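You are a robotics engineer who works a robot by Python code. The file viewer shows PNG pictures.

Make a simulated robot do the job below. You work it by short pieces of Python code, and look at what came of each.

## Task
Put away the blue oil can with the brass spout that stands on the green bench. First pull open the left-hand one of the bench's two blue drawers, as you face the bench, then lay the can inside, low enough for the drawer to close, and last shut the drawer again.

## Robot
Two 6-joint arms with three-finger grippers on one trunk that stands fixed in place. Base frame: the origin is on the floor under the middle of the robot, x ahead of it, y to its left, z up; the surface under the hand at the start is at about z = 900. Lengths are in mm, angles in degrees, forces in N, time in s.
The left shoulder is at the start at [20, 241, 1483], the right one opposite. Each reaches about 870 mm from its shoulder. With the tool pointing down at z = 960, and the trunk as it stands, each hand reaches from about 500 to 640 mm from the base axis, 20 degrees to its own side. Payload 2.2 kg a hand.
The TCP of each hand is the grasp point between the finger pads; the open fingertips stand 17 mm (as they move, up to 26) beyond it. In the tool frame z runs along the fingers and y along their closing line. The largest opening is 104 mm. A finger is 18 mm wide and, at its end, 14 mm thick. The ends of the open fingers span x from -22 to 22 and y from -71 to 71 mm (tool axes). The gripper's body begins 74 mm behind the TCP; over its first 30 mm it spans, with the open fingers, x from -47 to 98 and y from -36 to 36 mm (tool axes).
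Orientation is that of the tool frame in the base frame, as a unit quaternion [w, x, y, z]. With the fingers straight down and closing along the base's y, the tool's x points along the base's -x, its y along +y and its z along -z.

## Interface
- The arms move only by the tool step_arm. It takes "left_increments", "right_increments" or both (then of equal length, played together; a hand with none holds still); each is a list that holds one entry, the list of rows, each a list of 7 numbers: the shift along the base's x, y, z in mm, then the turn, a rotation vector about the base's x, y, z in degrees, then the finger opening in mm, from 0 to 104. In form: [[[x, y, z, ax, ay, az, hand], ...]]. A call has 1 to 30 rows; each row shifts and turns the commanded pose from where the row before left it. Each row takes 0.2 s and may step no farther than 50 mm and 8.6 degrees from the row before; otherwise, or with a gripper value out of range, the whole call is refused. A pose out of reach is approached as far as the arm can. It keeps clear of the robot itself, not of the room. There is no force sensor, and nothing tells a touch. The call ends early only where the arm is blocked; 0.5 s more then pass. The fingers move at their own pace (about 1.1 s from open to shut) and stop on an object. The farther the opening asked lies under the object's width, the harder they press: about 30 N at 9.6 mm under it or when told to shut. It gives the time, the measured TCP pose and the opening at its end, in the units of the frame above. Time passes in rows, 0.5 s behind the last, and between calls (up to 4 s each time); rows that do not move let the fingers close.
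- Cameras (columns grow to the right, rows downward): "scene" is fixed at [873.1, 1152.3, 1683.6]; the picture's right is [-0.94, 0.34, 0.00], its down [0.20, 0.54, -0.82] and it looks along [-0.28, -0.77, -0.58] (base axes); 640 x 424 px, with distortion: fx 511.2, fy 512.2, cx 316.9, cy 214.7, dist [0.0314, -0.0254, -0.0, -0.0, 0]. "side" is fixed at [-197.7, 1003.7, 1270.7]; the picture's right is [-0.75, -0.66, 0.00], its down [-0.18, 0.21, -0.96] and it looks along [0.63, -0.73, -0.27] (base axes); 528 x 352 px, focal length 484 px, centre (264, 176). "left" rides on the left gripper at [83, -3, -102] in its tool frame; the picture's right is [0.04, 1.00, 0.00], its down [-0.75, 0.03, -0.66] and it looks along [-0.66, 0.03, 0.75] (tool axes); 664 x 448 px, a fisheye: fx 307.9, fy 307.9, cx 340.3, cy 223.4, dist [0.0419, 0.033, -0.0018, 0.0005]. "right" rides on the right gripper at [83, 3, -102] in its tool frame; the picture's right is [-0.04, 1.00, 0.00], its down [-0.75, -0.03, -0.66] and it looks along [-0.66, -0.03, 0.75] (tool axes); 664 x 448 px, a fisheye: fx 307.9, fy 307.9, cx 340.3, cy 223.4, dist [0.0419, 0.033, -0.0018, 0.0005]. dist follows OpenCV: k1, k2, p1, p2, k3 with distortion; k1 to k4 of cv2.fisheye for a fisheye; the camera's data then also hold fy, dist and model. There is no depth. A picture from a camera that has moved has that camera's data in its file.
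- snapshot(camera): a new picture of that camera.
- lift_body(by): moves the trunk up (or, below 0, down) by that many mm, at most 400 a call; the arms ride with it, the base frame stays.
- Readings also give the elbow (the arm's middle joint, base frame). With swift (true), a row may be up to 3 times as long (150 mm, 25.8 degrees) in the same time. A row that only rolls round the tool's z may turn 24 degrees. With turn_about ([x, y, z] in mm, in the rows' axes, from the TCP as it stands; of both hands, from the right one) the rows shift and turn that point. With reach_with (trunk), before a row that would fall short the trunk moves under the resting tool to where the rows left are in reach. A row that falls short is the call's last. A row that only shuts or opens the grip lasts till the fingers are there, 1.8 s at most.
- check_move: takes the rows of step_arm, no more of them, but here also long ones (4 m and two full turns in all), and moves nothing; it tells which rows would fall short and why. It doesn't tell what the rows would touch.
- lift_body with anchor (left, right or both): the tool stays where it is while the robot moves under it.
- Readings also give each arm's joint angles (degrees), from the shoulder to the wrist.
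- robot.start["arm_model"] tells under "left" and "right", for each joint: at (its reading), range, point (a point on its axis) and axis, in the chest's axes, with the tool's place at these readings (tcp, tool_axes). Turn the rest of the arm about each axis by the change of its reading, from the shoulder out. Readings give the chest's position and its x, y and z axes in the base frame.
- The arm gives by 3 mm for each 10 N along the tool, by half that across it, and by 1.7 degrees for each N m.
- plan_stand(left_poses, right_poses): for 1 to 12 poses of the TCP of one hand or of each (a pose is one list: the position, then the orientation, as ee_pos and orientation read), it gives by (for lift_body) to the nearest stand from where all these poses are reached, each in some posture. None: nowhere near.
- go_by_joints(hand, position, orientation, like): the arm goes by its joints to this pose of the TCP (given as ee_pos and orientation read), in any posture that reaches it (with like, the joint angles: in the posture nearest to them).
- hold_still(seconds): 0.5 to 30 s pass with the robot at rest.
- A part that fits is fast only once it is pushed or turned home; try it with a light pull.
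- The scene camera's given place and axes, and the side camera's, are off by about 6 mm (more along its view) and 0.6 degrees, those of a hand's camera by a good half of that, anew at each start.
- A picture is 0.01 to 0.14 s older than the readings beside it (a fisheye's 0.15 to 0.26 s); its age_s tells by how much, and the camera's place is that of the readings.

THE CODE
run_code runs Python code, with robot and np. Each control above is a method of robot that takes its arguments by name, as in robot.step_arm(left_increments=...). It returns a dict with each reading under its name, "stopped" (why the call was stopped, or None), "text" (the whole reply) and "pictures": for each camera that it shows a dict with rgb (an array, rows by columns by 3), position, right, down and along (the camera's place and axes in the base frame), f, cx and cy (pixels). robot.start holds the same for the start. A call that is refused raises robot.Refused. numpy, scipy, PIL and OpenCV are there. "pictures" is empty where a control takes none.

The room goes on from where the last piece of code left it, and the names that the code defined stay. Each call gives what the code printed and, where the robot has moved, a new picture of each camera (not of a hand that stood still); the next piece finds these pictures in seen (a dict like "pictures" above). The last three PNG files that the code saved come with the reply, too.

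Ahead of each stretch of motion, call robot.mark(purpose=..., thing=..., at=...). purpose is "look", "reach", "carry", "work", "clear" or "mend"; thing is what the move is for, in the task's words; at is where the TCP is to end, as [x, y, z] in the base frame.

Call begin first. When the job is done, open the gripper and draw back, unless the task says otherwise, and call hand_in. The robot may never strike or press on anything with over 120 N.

Request:
begin()

```text
The code runs in /workdir/runs/start0.
time: 0.0
left_ee_pos: [518.8, 398.8, 1103.0]
left_orientation: [0.0, 0.0, 1.0, 0.0]
left_finger_gap: 103.9
left_joint angles: [31.6, 21.3, 0.0, 79.2, 19.4, -111.5, -4.2]
left_elbow: [213.9, 365.9, 1228.8]
right_ee_pos: [624.8, -19.1, 1124.6]
right_orientation: [0.0, 0.0, 1.0, 0.0]
right_finger_gap: 104.1
right_joint angles: [66.7, -19.9, 0.0, 19.4, -7.7, -87.3, 18.7]
right_elbow: [331.0, -123.9, 1384.5]
trunk travel left (down, up): [-675.0, 67.0]
chest position: [1.2, 0.9, 1482.8]
chest axes: [[1.0, 0.0004, -0.0015], [-0.0004, 1.0, -0.0002], [0.0015, 0.0002, 1.0]]
at 0 s; pictures: scene, right, left, side
```

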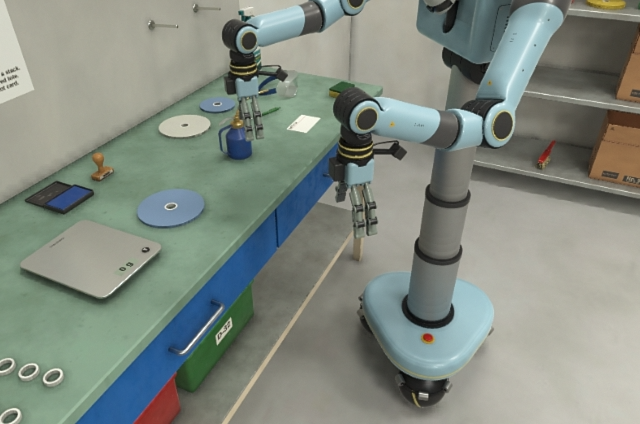

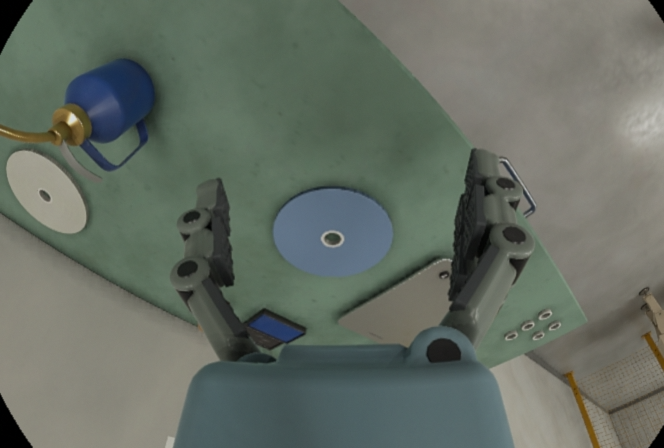

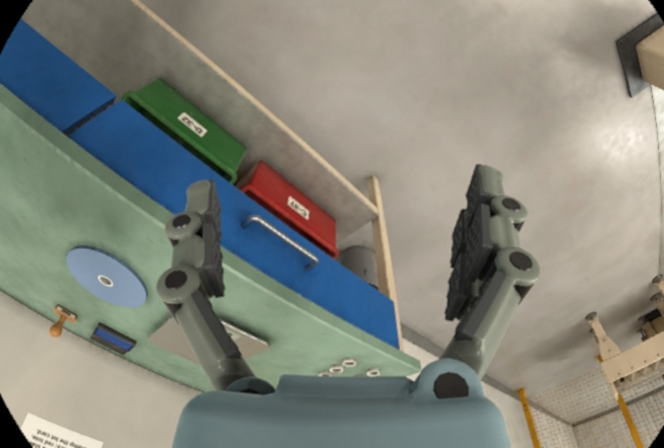

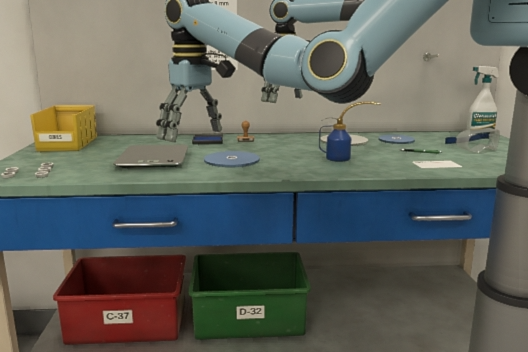

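```python
import cv2, numpy as np
from PIL import Image
S=robot.start
print({k:(v if k not in('pictures','text') else '...') for k,v in S.items()})
for k,p in S['pictures'].items():
    print(k,{a:(b if a!='rgb' else b.shape) for a,b in p.items()})
P0=S['pictures']
def up(p,name,box=None,s=3):
    im=p['rgb']
    if box: im=im[box[1]:box[3],box[0]:box[2]]
    Image.fromarray(cv2.resize(im,None,fx=s,fy=s,interpolation=cv2.INTER_CUBIC)).save(name)
up(P0['scene'],'scene.png',s=2.5)
up(P0['side'],'side.png',s=3)
```

```text
{'stopped': None, 'text': '...', 'time': 0.0, 'left_ee_pos': [518.8, 398.8, 1103.0], 'left_orientation': [0.0, 0.0, 1.0, 0.0], 'left_finger_gap': 103.9, 'left_joint angles': [31.6, 21.3, 0.0, 79.2, 19.4, -111.5, -4.2], 'left_elbow': [213.9, 365.9, 1228.8], 'right_ee_pos': [624.8, -19.1, 1124.6], 'right_orientation': [0.0, 0.0, 1.0, 0.0], 'right_finger_gap': 104.1, 'right_joint angles': [66.7, -19.9, 0.0, 19.4, -7.7, -87.3, 18.7], 'right_elbow': [331.0, -123.9, 1384.5], 'trunk travel left (down, up)': [-675.0, 67.0], 'chest position': [1.2, 0.9, 1482.8], 'chest axes': [[1.0, 0.0004, -0.0015], [-0.0004, 1.0, -0.0002], [0.0015, 0.0002, 1.0]], 'pictures': '...', 'arm_model': {'left': {'at': [31.65, 21.31, 0.0, 79.22, 19.43, -111.49, -4.17], 'range': [[-66.0, 170.0], [-23.0, 147.0], [0.0, 0.0], [2.0, 144.0], [-164.0, 164.0], [-115.0, 115.0], [-172.0, 172.0]], 'point': [[19.3, 169.9, 0.3], [19.3, 240.9, 0.3], [69.7, 278.4, -81.3], [213.1, 365.7, -255.8], [316.9, 383.4, -245.2], [516.7, 398.1, -166.0], [516.8, 398.1, -221.0]], 'axis': [[0.0, -1.0, -0.0002], [0.851, -0.0001, 0.5251], [0.0, 0.0, 0.0], [0.1908, -0.9316, -0.3094], [-0.9275, -0.0679, -0.3676], [0.073, -0.9973, 0.0], [-0.0014, -0.0001, 1.0]], 'slides': [False, False, False, False, False, False, False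], 'tcp': [517.0, 398.1, -378.2], 'tool_axes': [[-1.0, -0.0003, -0.0014], [-0.0003, 1.0, 0.0001], [0.0014, 0.0001, -1.0]]}, 'right': {'at': [66.7, -19.88, 0.0, 19.37, -7.75, -87.28, 18.72], 'range': [[-66.0, 170.0], [-23.0, 147.0], [0.0, 0.0], [2.0, 144.0], [-164.0, 164.0], [-115.0, 115.0], [-172.0, 172.0]], 'point': [[19.3, -170.5, 0.2], [19.3, -241.5, 0.2], [108.2, -206.4, -38.0], [327.8, -124.8, -99.4], [421.1, -88.8, -134.1], [624.9, -19.7, -144.0], [625.0, -19.7, -199.0]], 'axis': [[0.0, -1.0, -0.0002], [-0.3952, 0.0002, -0.9186], [0.0, 0.0, 0.0], [0.3123, -0.9404, -0.1345], [0.9461, 0.3207, -0.0459], [0.3211, -0.947, 0.0001], [0.0016, 0.0004, -1.0]], 'slides': [False, False, False, False, False, False, False], 'tcp': [625.2, -19.6, -356.2], 'tool_axes': [[-1.0, -0.0002, -0.0016], [-0.0002, 1.0, 0.0004], [0.0016, 0.0004, -1.0]]}}}
scene {'position': array([ 873.1, 1152.3, 1683.6]), 'right': array([-0.9387,  0.3447,  0.    ]), 'down': array([ 0.1992,  0.5426, -0.816 ]), 'along': array([-0.2813, -0.766 , -0.578 ]), 'f': 511.2, 'cx': 316.9, 'cy': 214.7, 'fy': 512.2, 'dist': array([ 0.0314, -0.0254, -0.    , -0.    ,  0.    ]), 'model': 'radial', 'age_s': 0.08, 'rgb': (424, 640, 3)}
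right {'position': array([ 542.7,  -14. , 1226.9]), 'right': array([ 3.910e-02,  9.992e-01, -8.000e-04]), 'down': array([ 0.7546, -0.0291,  0.6556]), 'along': array([ 0.655 , -0.0263, -0.7552]), 'f': 307.9, 'cx': 340.3, 'cy': 223.4, 'fy': 307.9, 'dist': array([ 0.0419,  0.033 , -0.0018,  0.0005]), 'model': 'fisheye', 'age_s': 0.249, 'rgb': (448, 664, 3)}
left {'position': array([ 435.9,  394.9, 1205.6]), 'right': array([-4.140e-02,  9.992e-01,  7.000e-04]), 'down': array([0.7538, 0.0308, 0.6564]), 'along': array([ 0.6558,  0.0276, -0.7545]), 'f': 307.9, 'cx': 340.3, 'cy': 223.4, 'fy': 307.9, 'dist': array([ 0.0419,  0.033 , -0.0018,  0.0005]), 'model': 'fisheye', 'age_s': 0.248, 'rgb': (448, 664, 3)}
side {'position': array([-197.7, 1003.7, 1270.7]), 'right': array([-0.7542, -0.6567,  0.    ]), 'down': array([-0.18  ,  0.2067, -0.9617]), 'along': array([ 0.6316, -0.7253, -0.2741]), 'f': 483.6, 'cx': 264.0, 'cy': 176.0, 'age_s': 0.113, 'rgb': (352, 528, 3)}
at 0 s; pictures: scene.png, side.png
```

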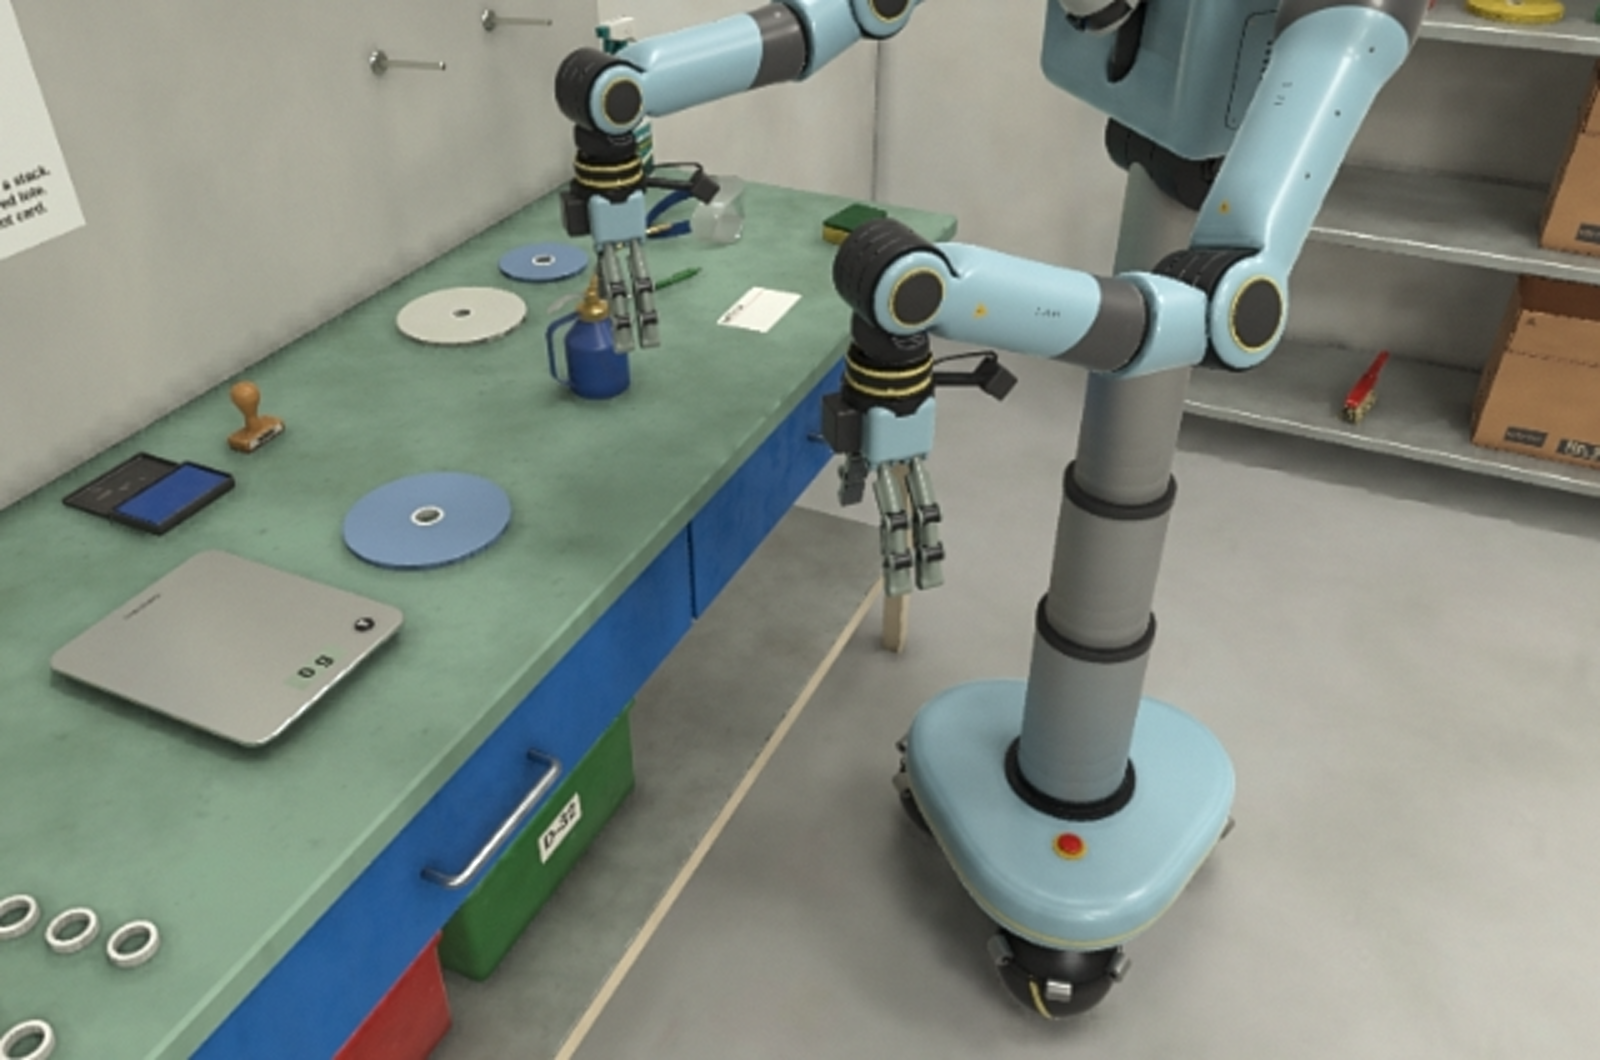

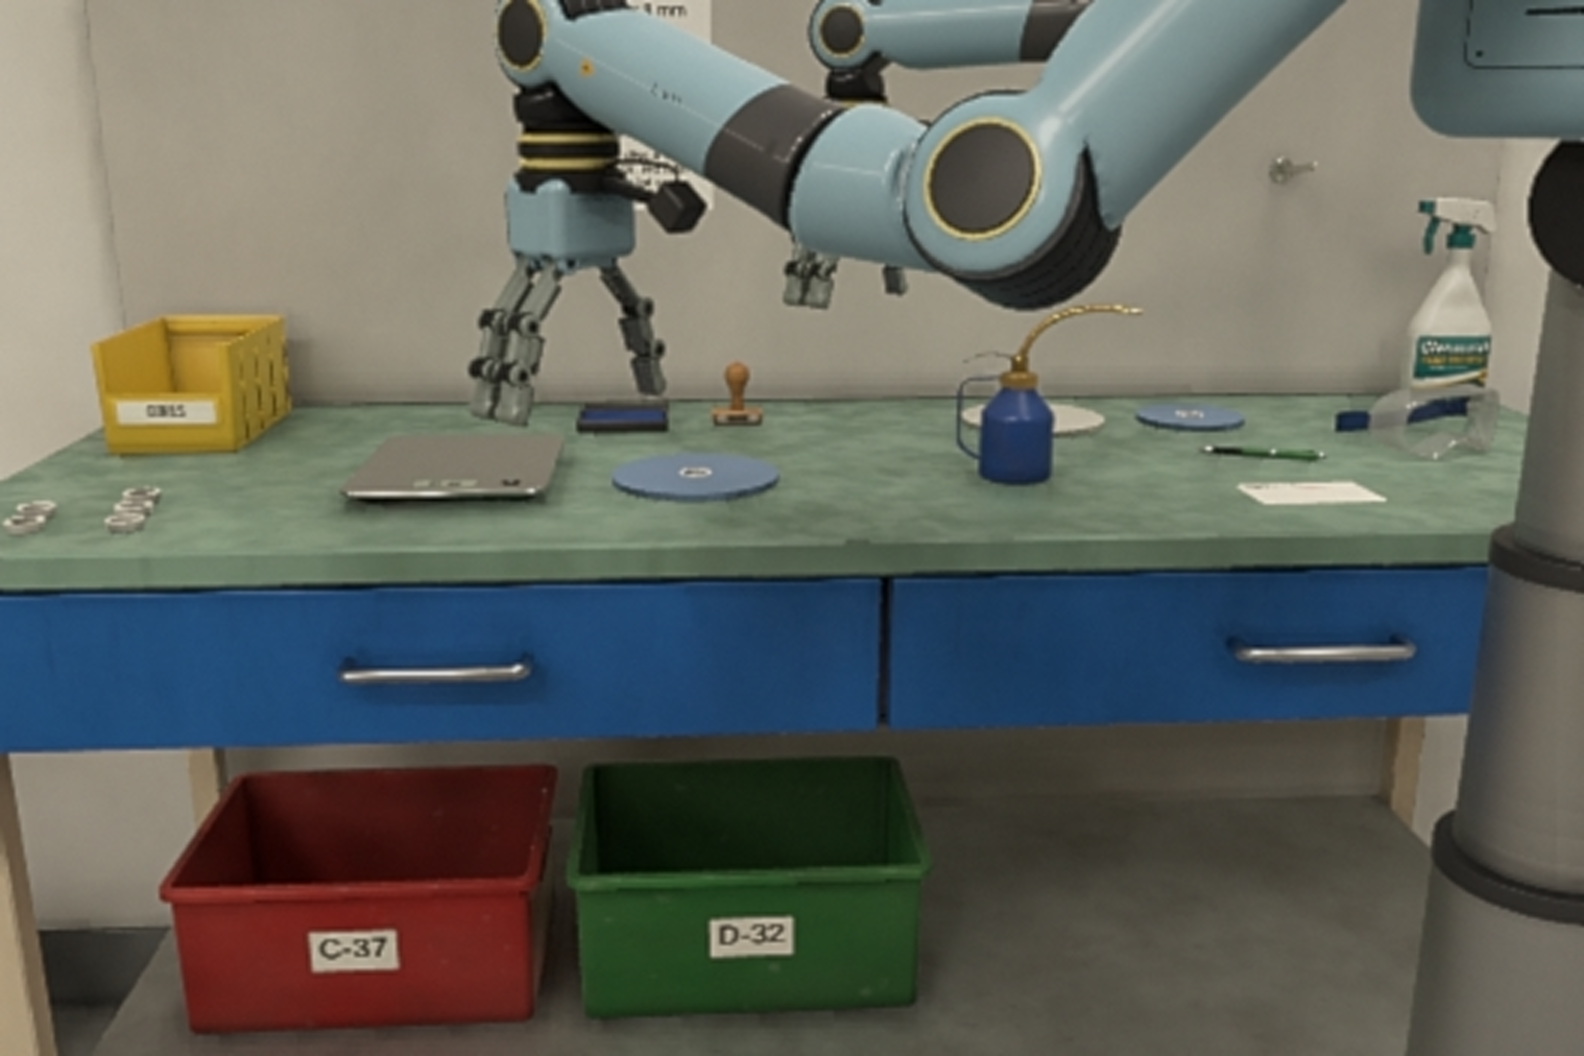

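```python
def ray(p,u,v):
    f=p['f']; fy=p.get('fy',f)
    K=np.array([[f,0,p['cx']],[0,fy,p['cy']],[0,0,1.]])
    pt=np.array([[[u,v]]],float)
    m=p.get('model')
    if m=='fisheye':
        xd=(u-p['cx'])/f; yd=(v-p['cy'])/fy; rd=np.hypot(xd,yd); th=rd; k=p['dist']
        for _ in range(30):
            th-= (th*(1+k[0]*th**2+k[1]*th**4+k[2]*th**6+k[3]*th**8)-rd)/(1+3*k[0]*th**2+5*k[1]*th**4+7*k[2]*th**6+9*k[3]*th**8)
        d=np.array([np.sin(th)*xd/max(rd,1e-9),np.sin(th)*yd/max(rd,1e-9),np.cos(th)])
    elif m=='radial':
        x,y=cv2.undistortPoints(pt,K,np.array(p['dist'],float))[0,0]; d=np.array([x,y,1])
    else: d=np.array([(u-p['cx'])/f,(v-p['cy'])/fy,1])
    w=d[0]*np.array(p['right'])+d[1]*np.array(p['down'])+d[2]*np.array(p['along'])
    return np.array(p['position'],float),w/np.linalg.norm(w)
def proj(p,X):
    X=np.atleast_2d(np.array(X,float))-p['position']
    c=np.stack([X@p['right'],X@p['down'],X@p['along']],1)
    f=p['f']; fy=p.get('fy',f); m=p.get('model')
    if m=='fisheye':
        r=np.hypot(c[:,0],c[:,1]); th=np.arctan2(r,c[:,2]); k=p['dist']
        td=th*(1+k[0]*th**2+k[1]*th**4+k[2]*th**6+k[3]*th**8)
        x=td*c[:,0]/np.maximum(r,1e-9); y=td*c[:,1]/np.maximum(r,1e-9)
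    else:
        x=c[:,0]/c[:,2]; y=c[:,1]/c[:,2]
        if m=='radial':
            r2=x*x+y*y; k=p['dist']; g=1+k[0]*r2+k[1]*r2*r2+k[4]*r2**3; x=x*g;y=y*g
    return np.stack([f*x+p['cx'],fy*y+p['cy']],1)
def tri(obs):
    A=np.zeros((3,3));b=np.zeros(3);rs=[ray(*o) for o in obs]
    for o,d in rs:
        M=np.eye(3)-np.outer(d,d);A+=M;b+=M@o
    X=np.linalg.solve(A,b)
    return X.round(1),[round(float(np.linalg.norm(np.cross(X-o,d))),1) for o,d in rs]
def onz(p,u,v,z):
    o,d=ray(p,u,v); return (o+d*(z-o[2])/d[2]).round(1)
def crop(p,box,s,step=10):
    im=cv2.resize(p['rgb'][box[1]:box[3],box[0]:box[2]],None,fx=s,fy=s,interpolation=cv2.INTER_CUBIC).copy()
    for u in range((box[0]+step-1)//step*step,box[2],step):
        x=int((u-box[0]+.5)*s); cv2.line(im,(x,0),(x,8),(255,255,0),1); cv2.putText(im,str(u),(x-12,20),0,.4,(255,255,0),1)
    for v in range((box[1]+step-1)//step*step,box[3],step):
        y=int((v-box[1]+.5)*s); cv2.line(im,(0,y),(8,y),(255,255,0),1); cv2.putText(im,str(v),(10,y+4),0,.4,(255,255,0),1)
    return im
def sheet(ims,name):
    h=max(i.shape[0] for i in ims)
    Image.fromarray(np.hstack([np.pad(i,((0,h-i.shape[0]),(0,4),(0,0))) for i in ims])).save(name)
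sheet([crop(P0['scene'],(155,290,235,365),8),crop(P0['left'],(230,200,330,280),8)],'a.png')
sheet([crop(P0['side'],(305,90,390,170),9),crop(P0['scene'],(205,90,280,170),9)],'b.png')
sheet([crop(P0['right'],(0,45,170,195),5),crop(P0['side'],(100,190,190,255),8)],'c.png')
```

```text
at 0 s; pictures: a.png, b.png, c.png
```

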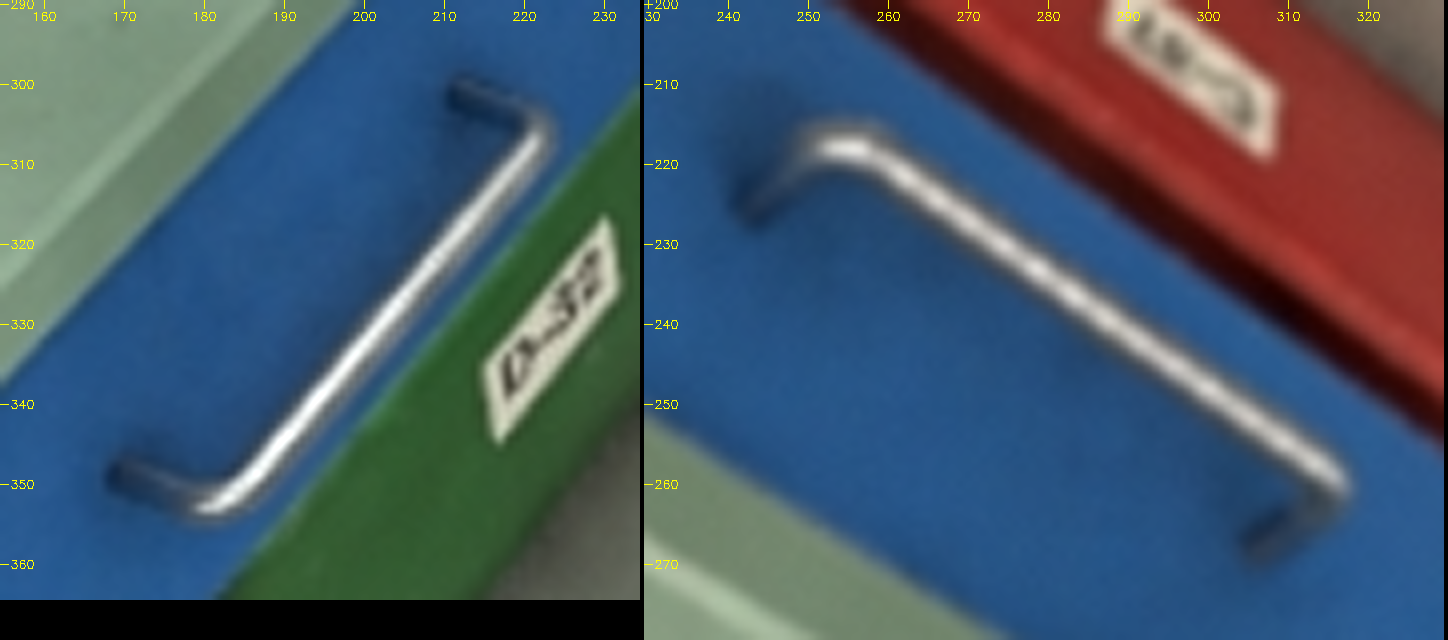

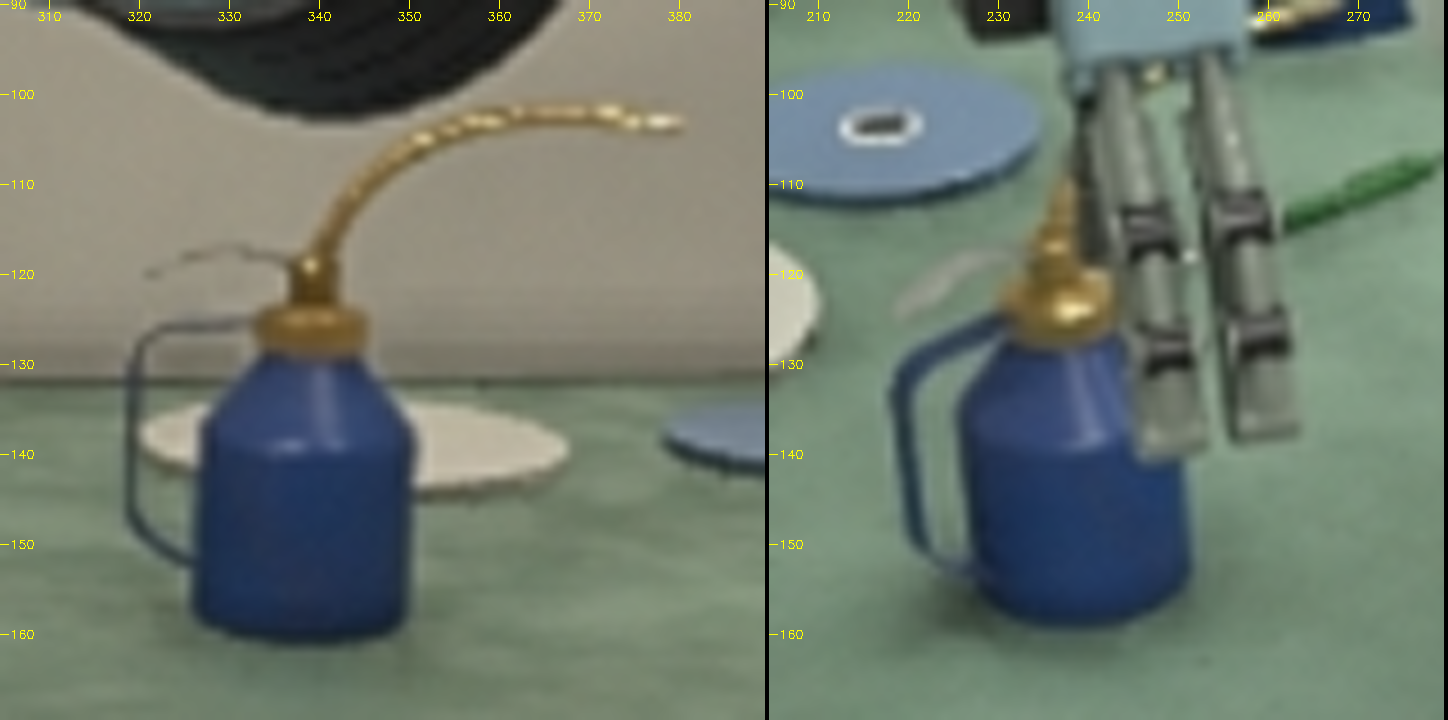

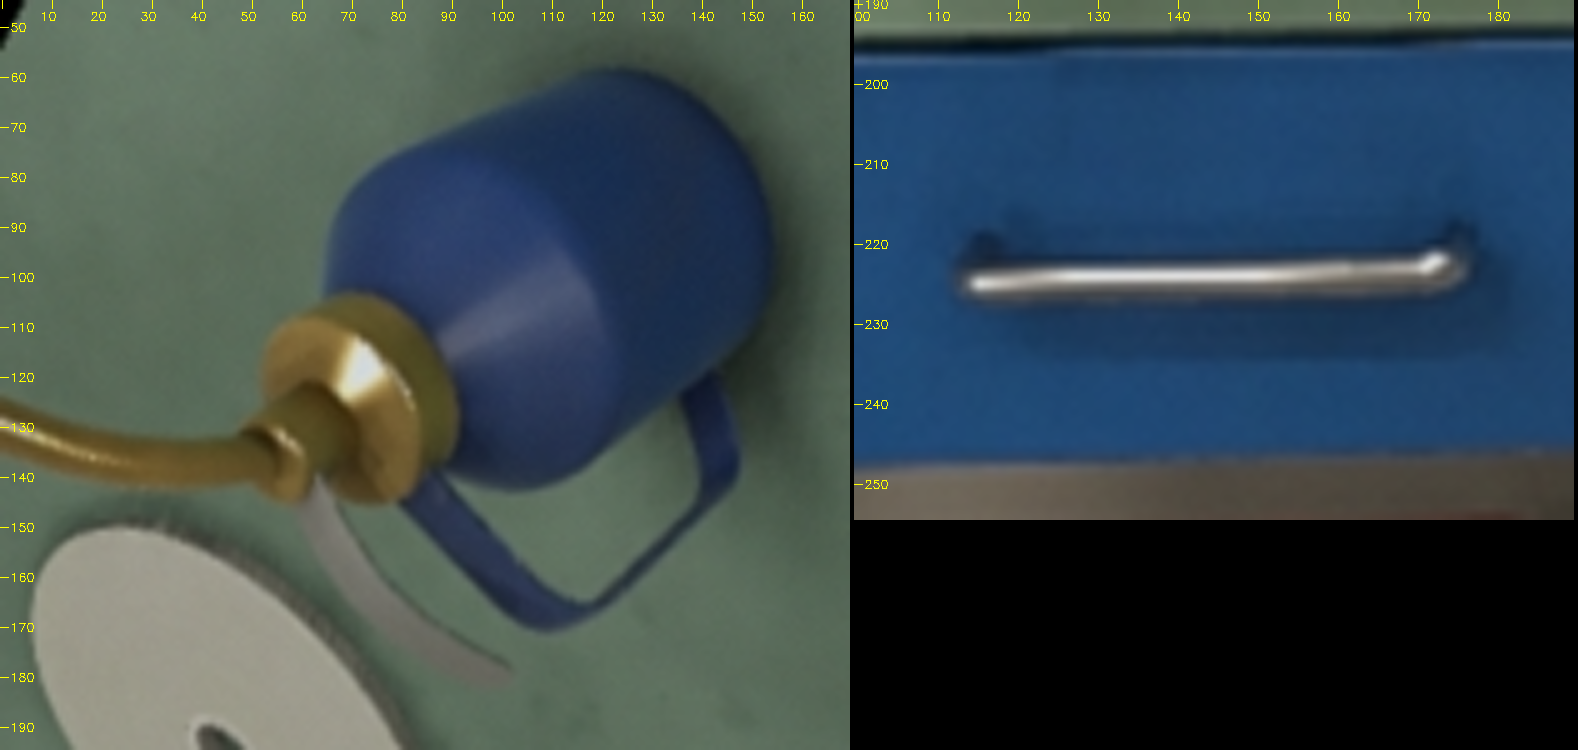

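```python
sc,sd,L,R=P0['scene'],P0['side'],P0['left'],P0['right']
print('handle right root',tri([(sc,211.5,301),(L,242.8,226),(sd,175,219)]))
print('handle left root',tri([(sc,169,348.7),(L,305.5,268.5),(sd,116,220.5)]))
print('handle right corner',tri([(sc,223.5,305.5),(L,252.5,215.5),(sd,174.5,223.2)]))
print('handle left corner',tri([(sc,182,354),(L,318,260.5),(sd,113.5,225.3)]))
print('cap top',tri([(sc,236.3,116),(sd,339.3,118.5),(R,55,136.5)]))
print('lever tip',tri([(sc,219,124),(sd,320.5,120.3),(R,101,181)]))
print('spout tip',tri([(sc,247.5,98),(sd,380.5,103)]))
print('blue disc',tri([(sc,171,206),(sd,231.5,157),(R,332,239),(L,106,281)]))
print('white disc',tri([(sc,184.5,125),(R,45,195)]))
print('blue disc2',tri([(sc,217,104),(sd,396.5,138)]))
print('gap top',tri([(sc,276,210),(sd,295,193),(L,66,132)]))
print('gap bottom',tri([(sc,277.5,247),(sd,294,241),(L,116,99)]))
up(L,'l.png',s=2.3);up(R,'r.png',s=2.3)
```

```text
handle right root (array([804.7, 228.5, 795.2]), [1.8, 3.5, 3.1])
handle left root (array([917.9, 340.4, 794.6]), [2.1, 3.3, 3.1])
handle right corner (array([780. , 250.8, 794.5]), [1.0, 3.1, 3.3])
handle left corner (array([892.6, 365.3, 794.5]), [2.8, 4.4, 3.9])
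cap top (array([ 606.3, -270. , 1030.9]), [5.0, 3.0, 6.1])
lever tip (array([ 662.7, -251.2, 1021.9]), [5.6, 2.6, 6.1])
spout tip (array([ 539.1, -390.7, 1056.2]), [19.2, 19.2])
blue disc (array([849.1, -37.3, 912.2]), [2.5, 4.0, 3.4, 7.0])
white disc (array([ 741.3, -518.8,  911. ]), [6.1, 6.1])
blue disc2 (array([ 601.7, -674.5,  909.8]), [0.7, 0.7])
gap top (array([572.7,  -4.5, 859.1]), [1.7, 4.7, 4.2])
gap bottom (array([574. ,  -7.9, 718.2]), [2.5, 3.0, 4.8])
at 0 s; pictures: l.png, r.png
```

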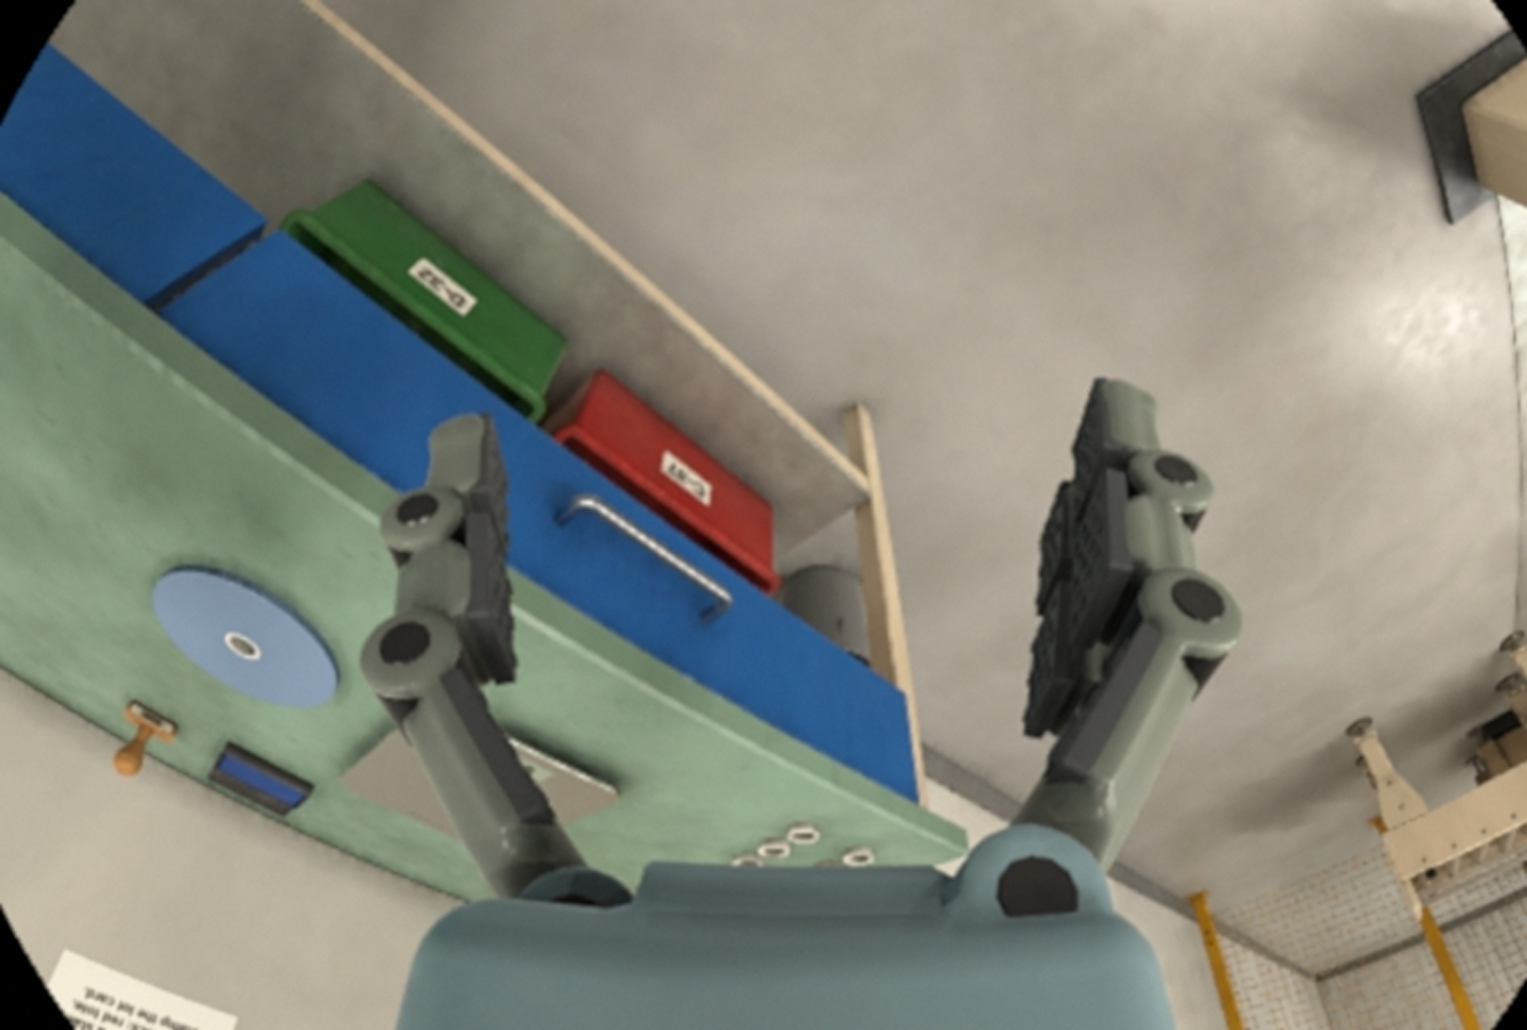

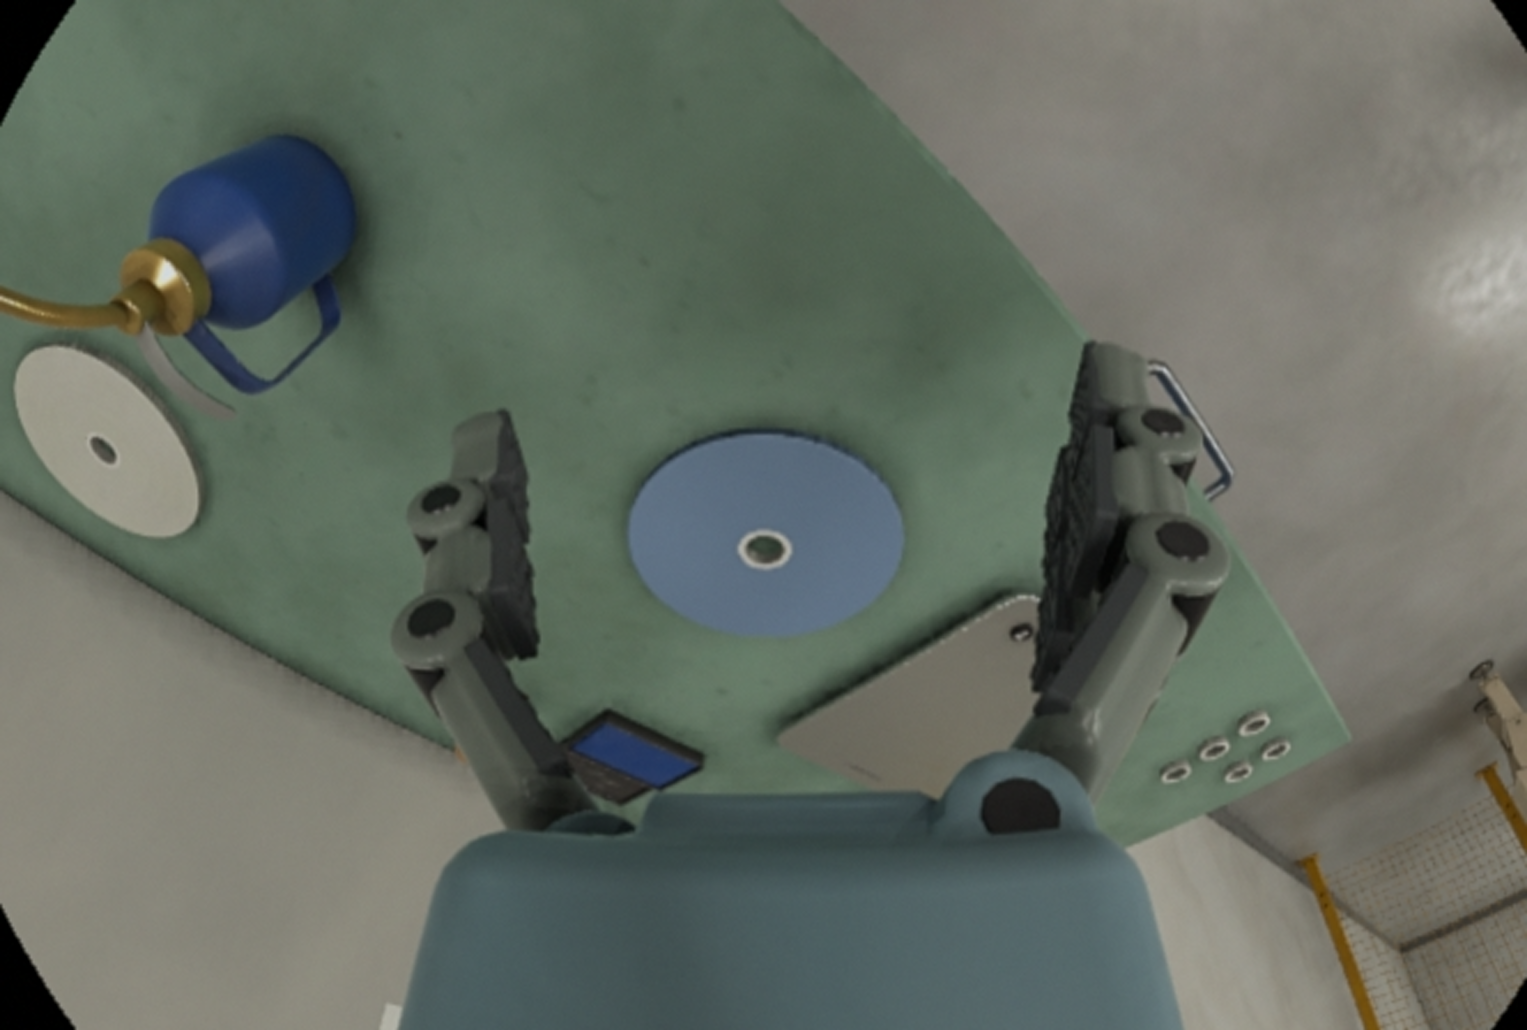

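```python
from scipy.spatial.transform import Rotation as Rot
from scipy.optimize import least_squares
U=np.array([1,1,0])/np.sqrt(2); N=np.array([-1,1,0])/np.sqrt(2); Z=np.array([0,0,1.])
O=np.array([573.,-4,0])
def B(u,n,z): return O+u*U+n*N+z*Z
def toB(X): X=np.array(X,float)-O; return np.stack([X@U,X@N,X@Z],-1).round(1)
def quat(Rm): q=Rot.from_matrix(Rm).as_quat(); return [float(q[3]),float(q[0]),float(q[1]),float(q[2])]
def mat(q): return Rot.from_quat([q[1],q[2],q[3],q[0]]).as_matrix()
def frame(z,y):
    z=np.array(z,float);z/=np.linalg.norm(z);y=np.array(y,float);y=y-z*(y@z);y/=np.linalg.norm(y)
    return np.stack([np.cross(y,z),y,z],1)
def dirv(yaw,pitch): # pitch down
    a,b=np.radians([yaw,pitch]); return np.array([np.cos(a)*np.cos(b),np.sin(a)*np.cos(b),-np.sin(b)])
AM=S['arm_model']
def fk(h,q,chest):
    m=AM[h]; Rm=np.eye(3); t=np.zeros(3); pts=[]
    for i in range(7):
        p=np.array(m['point'][i]); pts.append(Rm@p+t+chest)
        a=np.array(m['axis'][i])
        if np.linalg.norm(a)<.5: continue
        r=Rot.from_rotvec(a/np.linalg.norm(a)*np.radians(q[i]-m['at'][i])).as_matrix()
        t=Rm@(p-r@p)+t; Rm=Rm@r
    return Rm@np.array(m['tcp'])+t+chest, Rm@np.array(m['tool_axes']).T, pts
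idx=[0,1,3,4,5,6]
def ik(h,pos,Rt,chest,q0=None):
    m=AM[h]; q0=np.array(m['at'] if q0 is None else q0,float); rg=np.array(m['range'])[idx]
    def res(x):
        q=np.zeros(7);q[idx]=x; p,r,_=fk(h,q,chest)
        return np.r_[p-pos,Rot.from_matrix(r@Rt.T).as_rotvec()*300]
    s=least_squares(res,np.clip(q0[idx],rg[:,0]+.1,rg[:,1]-.1),bounds=(rg[:,0],rg[:,1]),max_nfev=60)
    q=np.zeros(7);q[idx]=s.x
    return q.round(1),round(float(np.linalg.norm(s.fun)),1)
H=np.array([836,308,795.])
for yaw in (-45,-35,-25,-15):
  for pitch in (0,20,40):
    Rt=frame(dirv(yaw,pitch),Z)
    r=robot.plan_stand(left_poses=[list(H)+quat(Rt)])
    print(yaw,pitch,r['text'][:200])
Rt=frame(dirv(-80,10),[1,0,0])
print(robot.plan_stand(left_poses=[[606,-270,945]+quat(Rt)]))
for u,n,til in [(100,130,30),(150,130,40),(100,130,0)]:
    Rt=frame(dirv(60,90-til),N)
    print(robot.plan_stand(right_poses=[list(B(u,n,770))+quat(Rt)])['text'])
```

```text
-45 0 by: -600.0
-45 20 by: -600.0
-45 40 by: None
-35 0 by: -600.0
-35 20 by: -600.0
-35 40 by: -600.0
-25 0 by: -600.0
-25 20 by: -600.0
-25 40 by: -600.0
-15 0 by: -600.0
-15 20 by: -600.0
-15 40 by: -600.0
{'stopped': None, 'text': 'by: None', 'by': None, 'pictures': {}}
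by: None
by: None
by: None
at 0 s; pictures: scene, side
```

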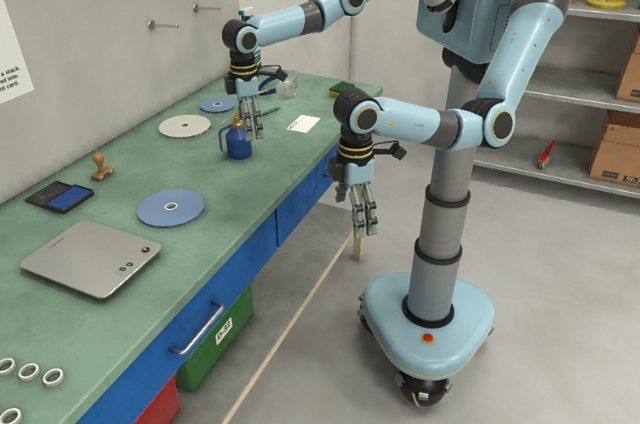

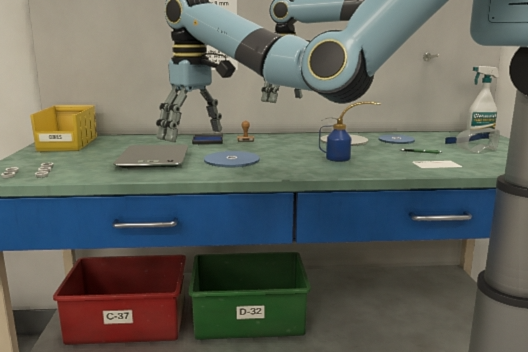

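```python
import time
t0=time.time()
Rt=frame([1,0,0],[0,1,0])
for z in (1100,900,795):
    out=[]
    for x in range(700,1200,40):
        r=robot.plan_stand(left_poses=[[x,241,z]+quat(Rt)])
        out.append((x,r['by']))
    print(z,out)
print(time.time()-t0)
```

```text
1100 [(700, -200.0), (740, -200.0), (780, -400.0), (820, -500.0), (860, -500.0), (900, -500.0), (940, None), (980, None), (1020, None), (1060, None), (1100, None), (1140, None), (1180, None)]
900 [(700, -300.0), (740, -400.0), (780, -500.0), (820, -500.0), (860, -600.0), (900, -600.0), (940, -600.0), (980, None), (1020, None), (1060, None), (1100, None), (1140, None), (1180, None)]
795 [(700, -400.0), (740, -500.0), (780, -500.0), (820, -600.0), (860, -600.0), (900, -600.0), (940, -600.0), (980, None), (1020, None), (1060, None), (1100, None), (1140, None), (1180, None)]
6.865700960159302
at 0 s; pictures: scene, side
```

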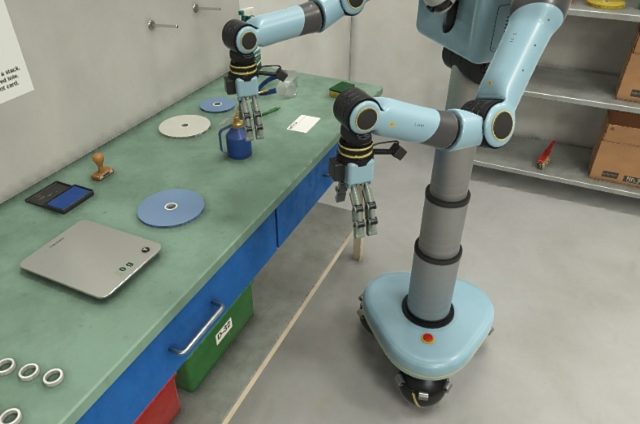

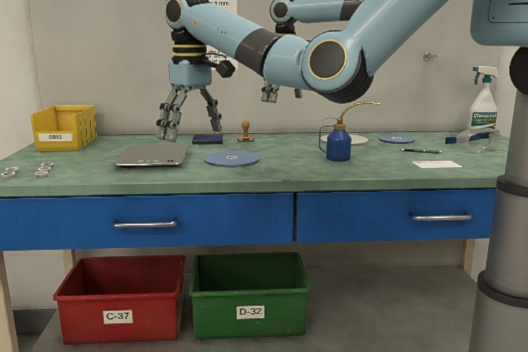

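```python
def stand(x,z):
    return robot.plan_stand(left_poses=[[x,241,z]+quat(Rt)])['by']
def xmax(z,by):
    lo,hi=560,1050
    b=stand(lo,z)
    if b is None or b<by: return None
    for _ in range(7):
        m=(lo+hi)/2; b=stand(m,z)
        if b is not None and b>=by: lo=m
        else: hi=m
    return (lo+hi)/2
t0=time.time()
for by in (-300,-400,-500,-600,-700):
    zs=[950,800,700] if by>-600 else [850,700,550]
    print(by,[(z,xmax(z,by)) for z in zs])
print(time.time()-t0)
m=AM['left']['point']; print(np.linalg.norm(np.subtract(m[3],m[1])),np.linalg.norm(np.subtract(m[5],m[3])))
```

```text
-300 [(950, 734.1796875), (800, 626.9921875), (700, None)]
-400 [(950, 787.7734375), (800, 722.6953125), (700, 646.1328125)]
-500 [(950, 829.8828125), (800, 799.2578125), (700, 749.4921875)]
-600 [(850, 956.2109375), (700, 929.4140625), (550, 864.3359375)]
-700 [(850, 956.2109375), (700, 929.4140625), (550, 864.3359375)]
19.764906644821167
344.5586887599847 318.2558090593164
at 0 s; pictures: scene, side
```

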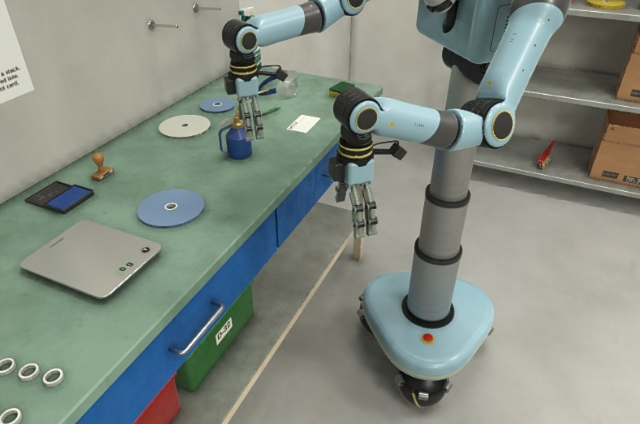

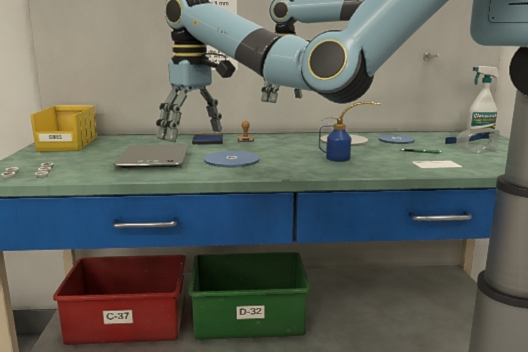

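```python
cur={'left':(np.array(S['left_ee_pos']),mat(S['left_orientation'])),'right':(np.array(S['right_ee_pos']),mat(S['right_orientation']))}
def row_to(h,p,Rt,g=104,frm=None):
    p0,R0=cur[h] if frm is None else frm
    return [float(x) for x in np.r_[np.array(p)-p0,np.degrees(Rot.from_matrix(Rt@R0.T).as_rotvec()),g]]
def chk(h,p,Rt):
    return robot.check_move(**{h+'_increments':[[row_to(h,p,Rt)]]})
for yaw,pitch in [(-45,0),(-30,0),(-20,10),(0,0)]:
    for s in (1,-1):
        print(yaw,pitch,s,chk('left',H,frame(dirv(yaw,pitch),s*Z))['text'])
for x in (800,860,900,940): print(x,chk('left',[x,241,900],frame([1,0,0],[0,1,0]))['text'])
```

```text
-45 0 1 left hand would fall short: row 1 (row 1: the arm is stretched; short by 211.0 mm and 69.0 degrees; the last pose is in reach with the trunk moved by -600.0 mm; with reach_with the robot looks for a place from which the rows are in reach)
-45 0 -1 left hand would fall short: row 1 (row 1: the arm is stretched; short by 303.0 mm and 65.0 degrees; the last pose is in reach with the trunk moved by -600.0 mm; with reach_with the robot looks for a place from which the rows are in reach)
-30 0 1 left hand would fall short: row 1 (row 1: the arm is stretched; short by 207.0 mm and 64.0 degrees; the last pose is in reach with the trunk moved by -550.0 mm; with reach_with the robot looks for a place from which the rows are in reach)
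-30 0 -1 left hand would fall short: row 1 (row 1: the arm is stretched; short by 283.0 mm and 65.0 degrees; the last pose is in reach with the trunk moved by -550.0 mm; with reach_with the robot looks for a place from which the rows are in reach)
-20 10 1 left hand would fall short: row 1 (row 1: the arm is stretched; short by 203.0 mm and 57.0 degrees; the last pose is in reach with the trunk moved by -500.0 mm; with reach_with the robot looks for a place from which the rows are in reach)
-20 10 -1 left hand would fall short: row 1 (row 1: the arm is stretched; short by 266.0 mm and 61.0 degrees; the last pose is in reach with the trunk moved by -500.0 mm; with reach_with the robot looks for a place from which the rows are in reach)
0 0 1 left hand would fall short: row 1 (row 1: the arm is stretched; short by 210.0 mm and 55.0 degrees; the last pose is in reach with the trunk moved by -450.0 mm; with reach_with the robot looks for a place from which the rows are in reach)
0 0 -1 left hand would fall short: row 1 (row 1: the arm is stretched; short by 237.0 mm and 63.0 degrees; the last pose is in reach with the trunk moved by -450.0 mm; with reach_with the robot looks for a place from which the rows are in reach)
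800 left hand would fall short: row 1 (row 1: the arm is stretched; short by 123.0 mm and 29.0 degrees; the last pose is in reach with the trunk moved by -350.0 mm; with reach_with the robot looks for a place from which the rows are in reach)
860 left hand would fall short: row 1 (row 1: the arm is stretched; short by 162.0 mm and 34.0 degrees; the last pose is in reach with the trunk moved by -450.0 mm; with reach_with the robot looks for a place from which the rows are in reach)
900 left hand would fall short: row 1 (row 1: the arm is stretched; short by 196.0 mm and 38.0 degrees; the last pose is in reach with the trunk moved by -500.0 mm; with reach_with the robot looks for a place from which the rows are in reach)
940 left hand would fall short: row 1 (row 1: the arm is stretched; short by 232.0 mm and 42.0 degrees; the last pose is in reach with the trunk moved by -600.0 mm; with reach_with the robot looks for a place from which the rows are in reach)
at 0 s; pictures: scene, side
```

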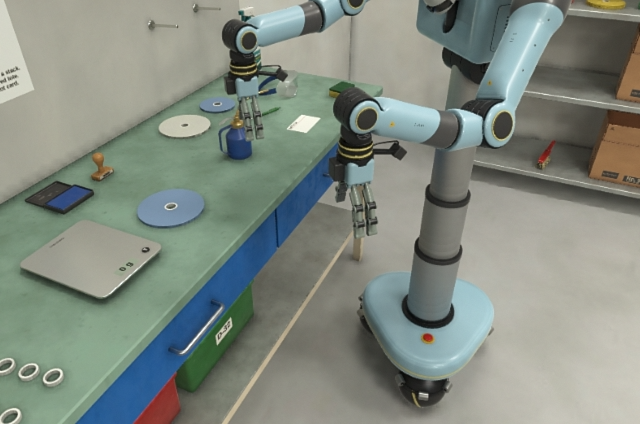

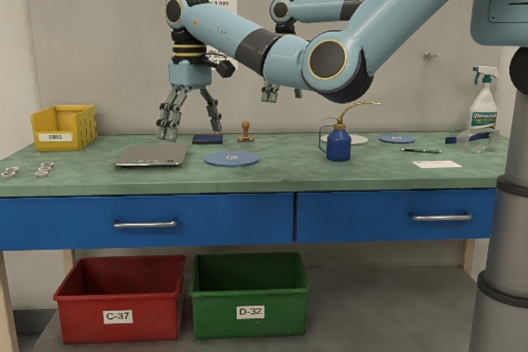

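```python
sheet([crop(sc,(0,340,90,424),7),crop(R,(490,295,600,375),7)],'a.png')
sheet([crop(sd,(0,150,70,190),10),crop(L,(305,345,430,400),7)],'b.png')
sheet([crop(sc,(10,140,220,310),4),crop(R,(230,170,470,360),3,20)],'c.png')
```

```text
at 0 s; pictures: a.png, b.png, c.png
```

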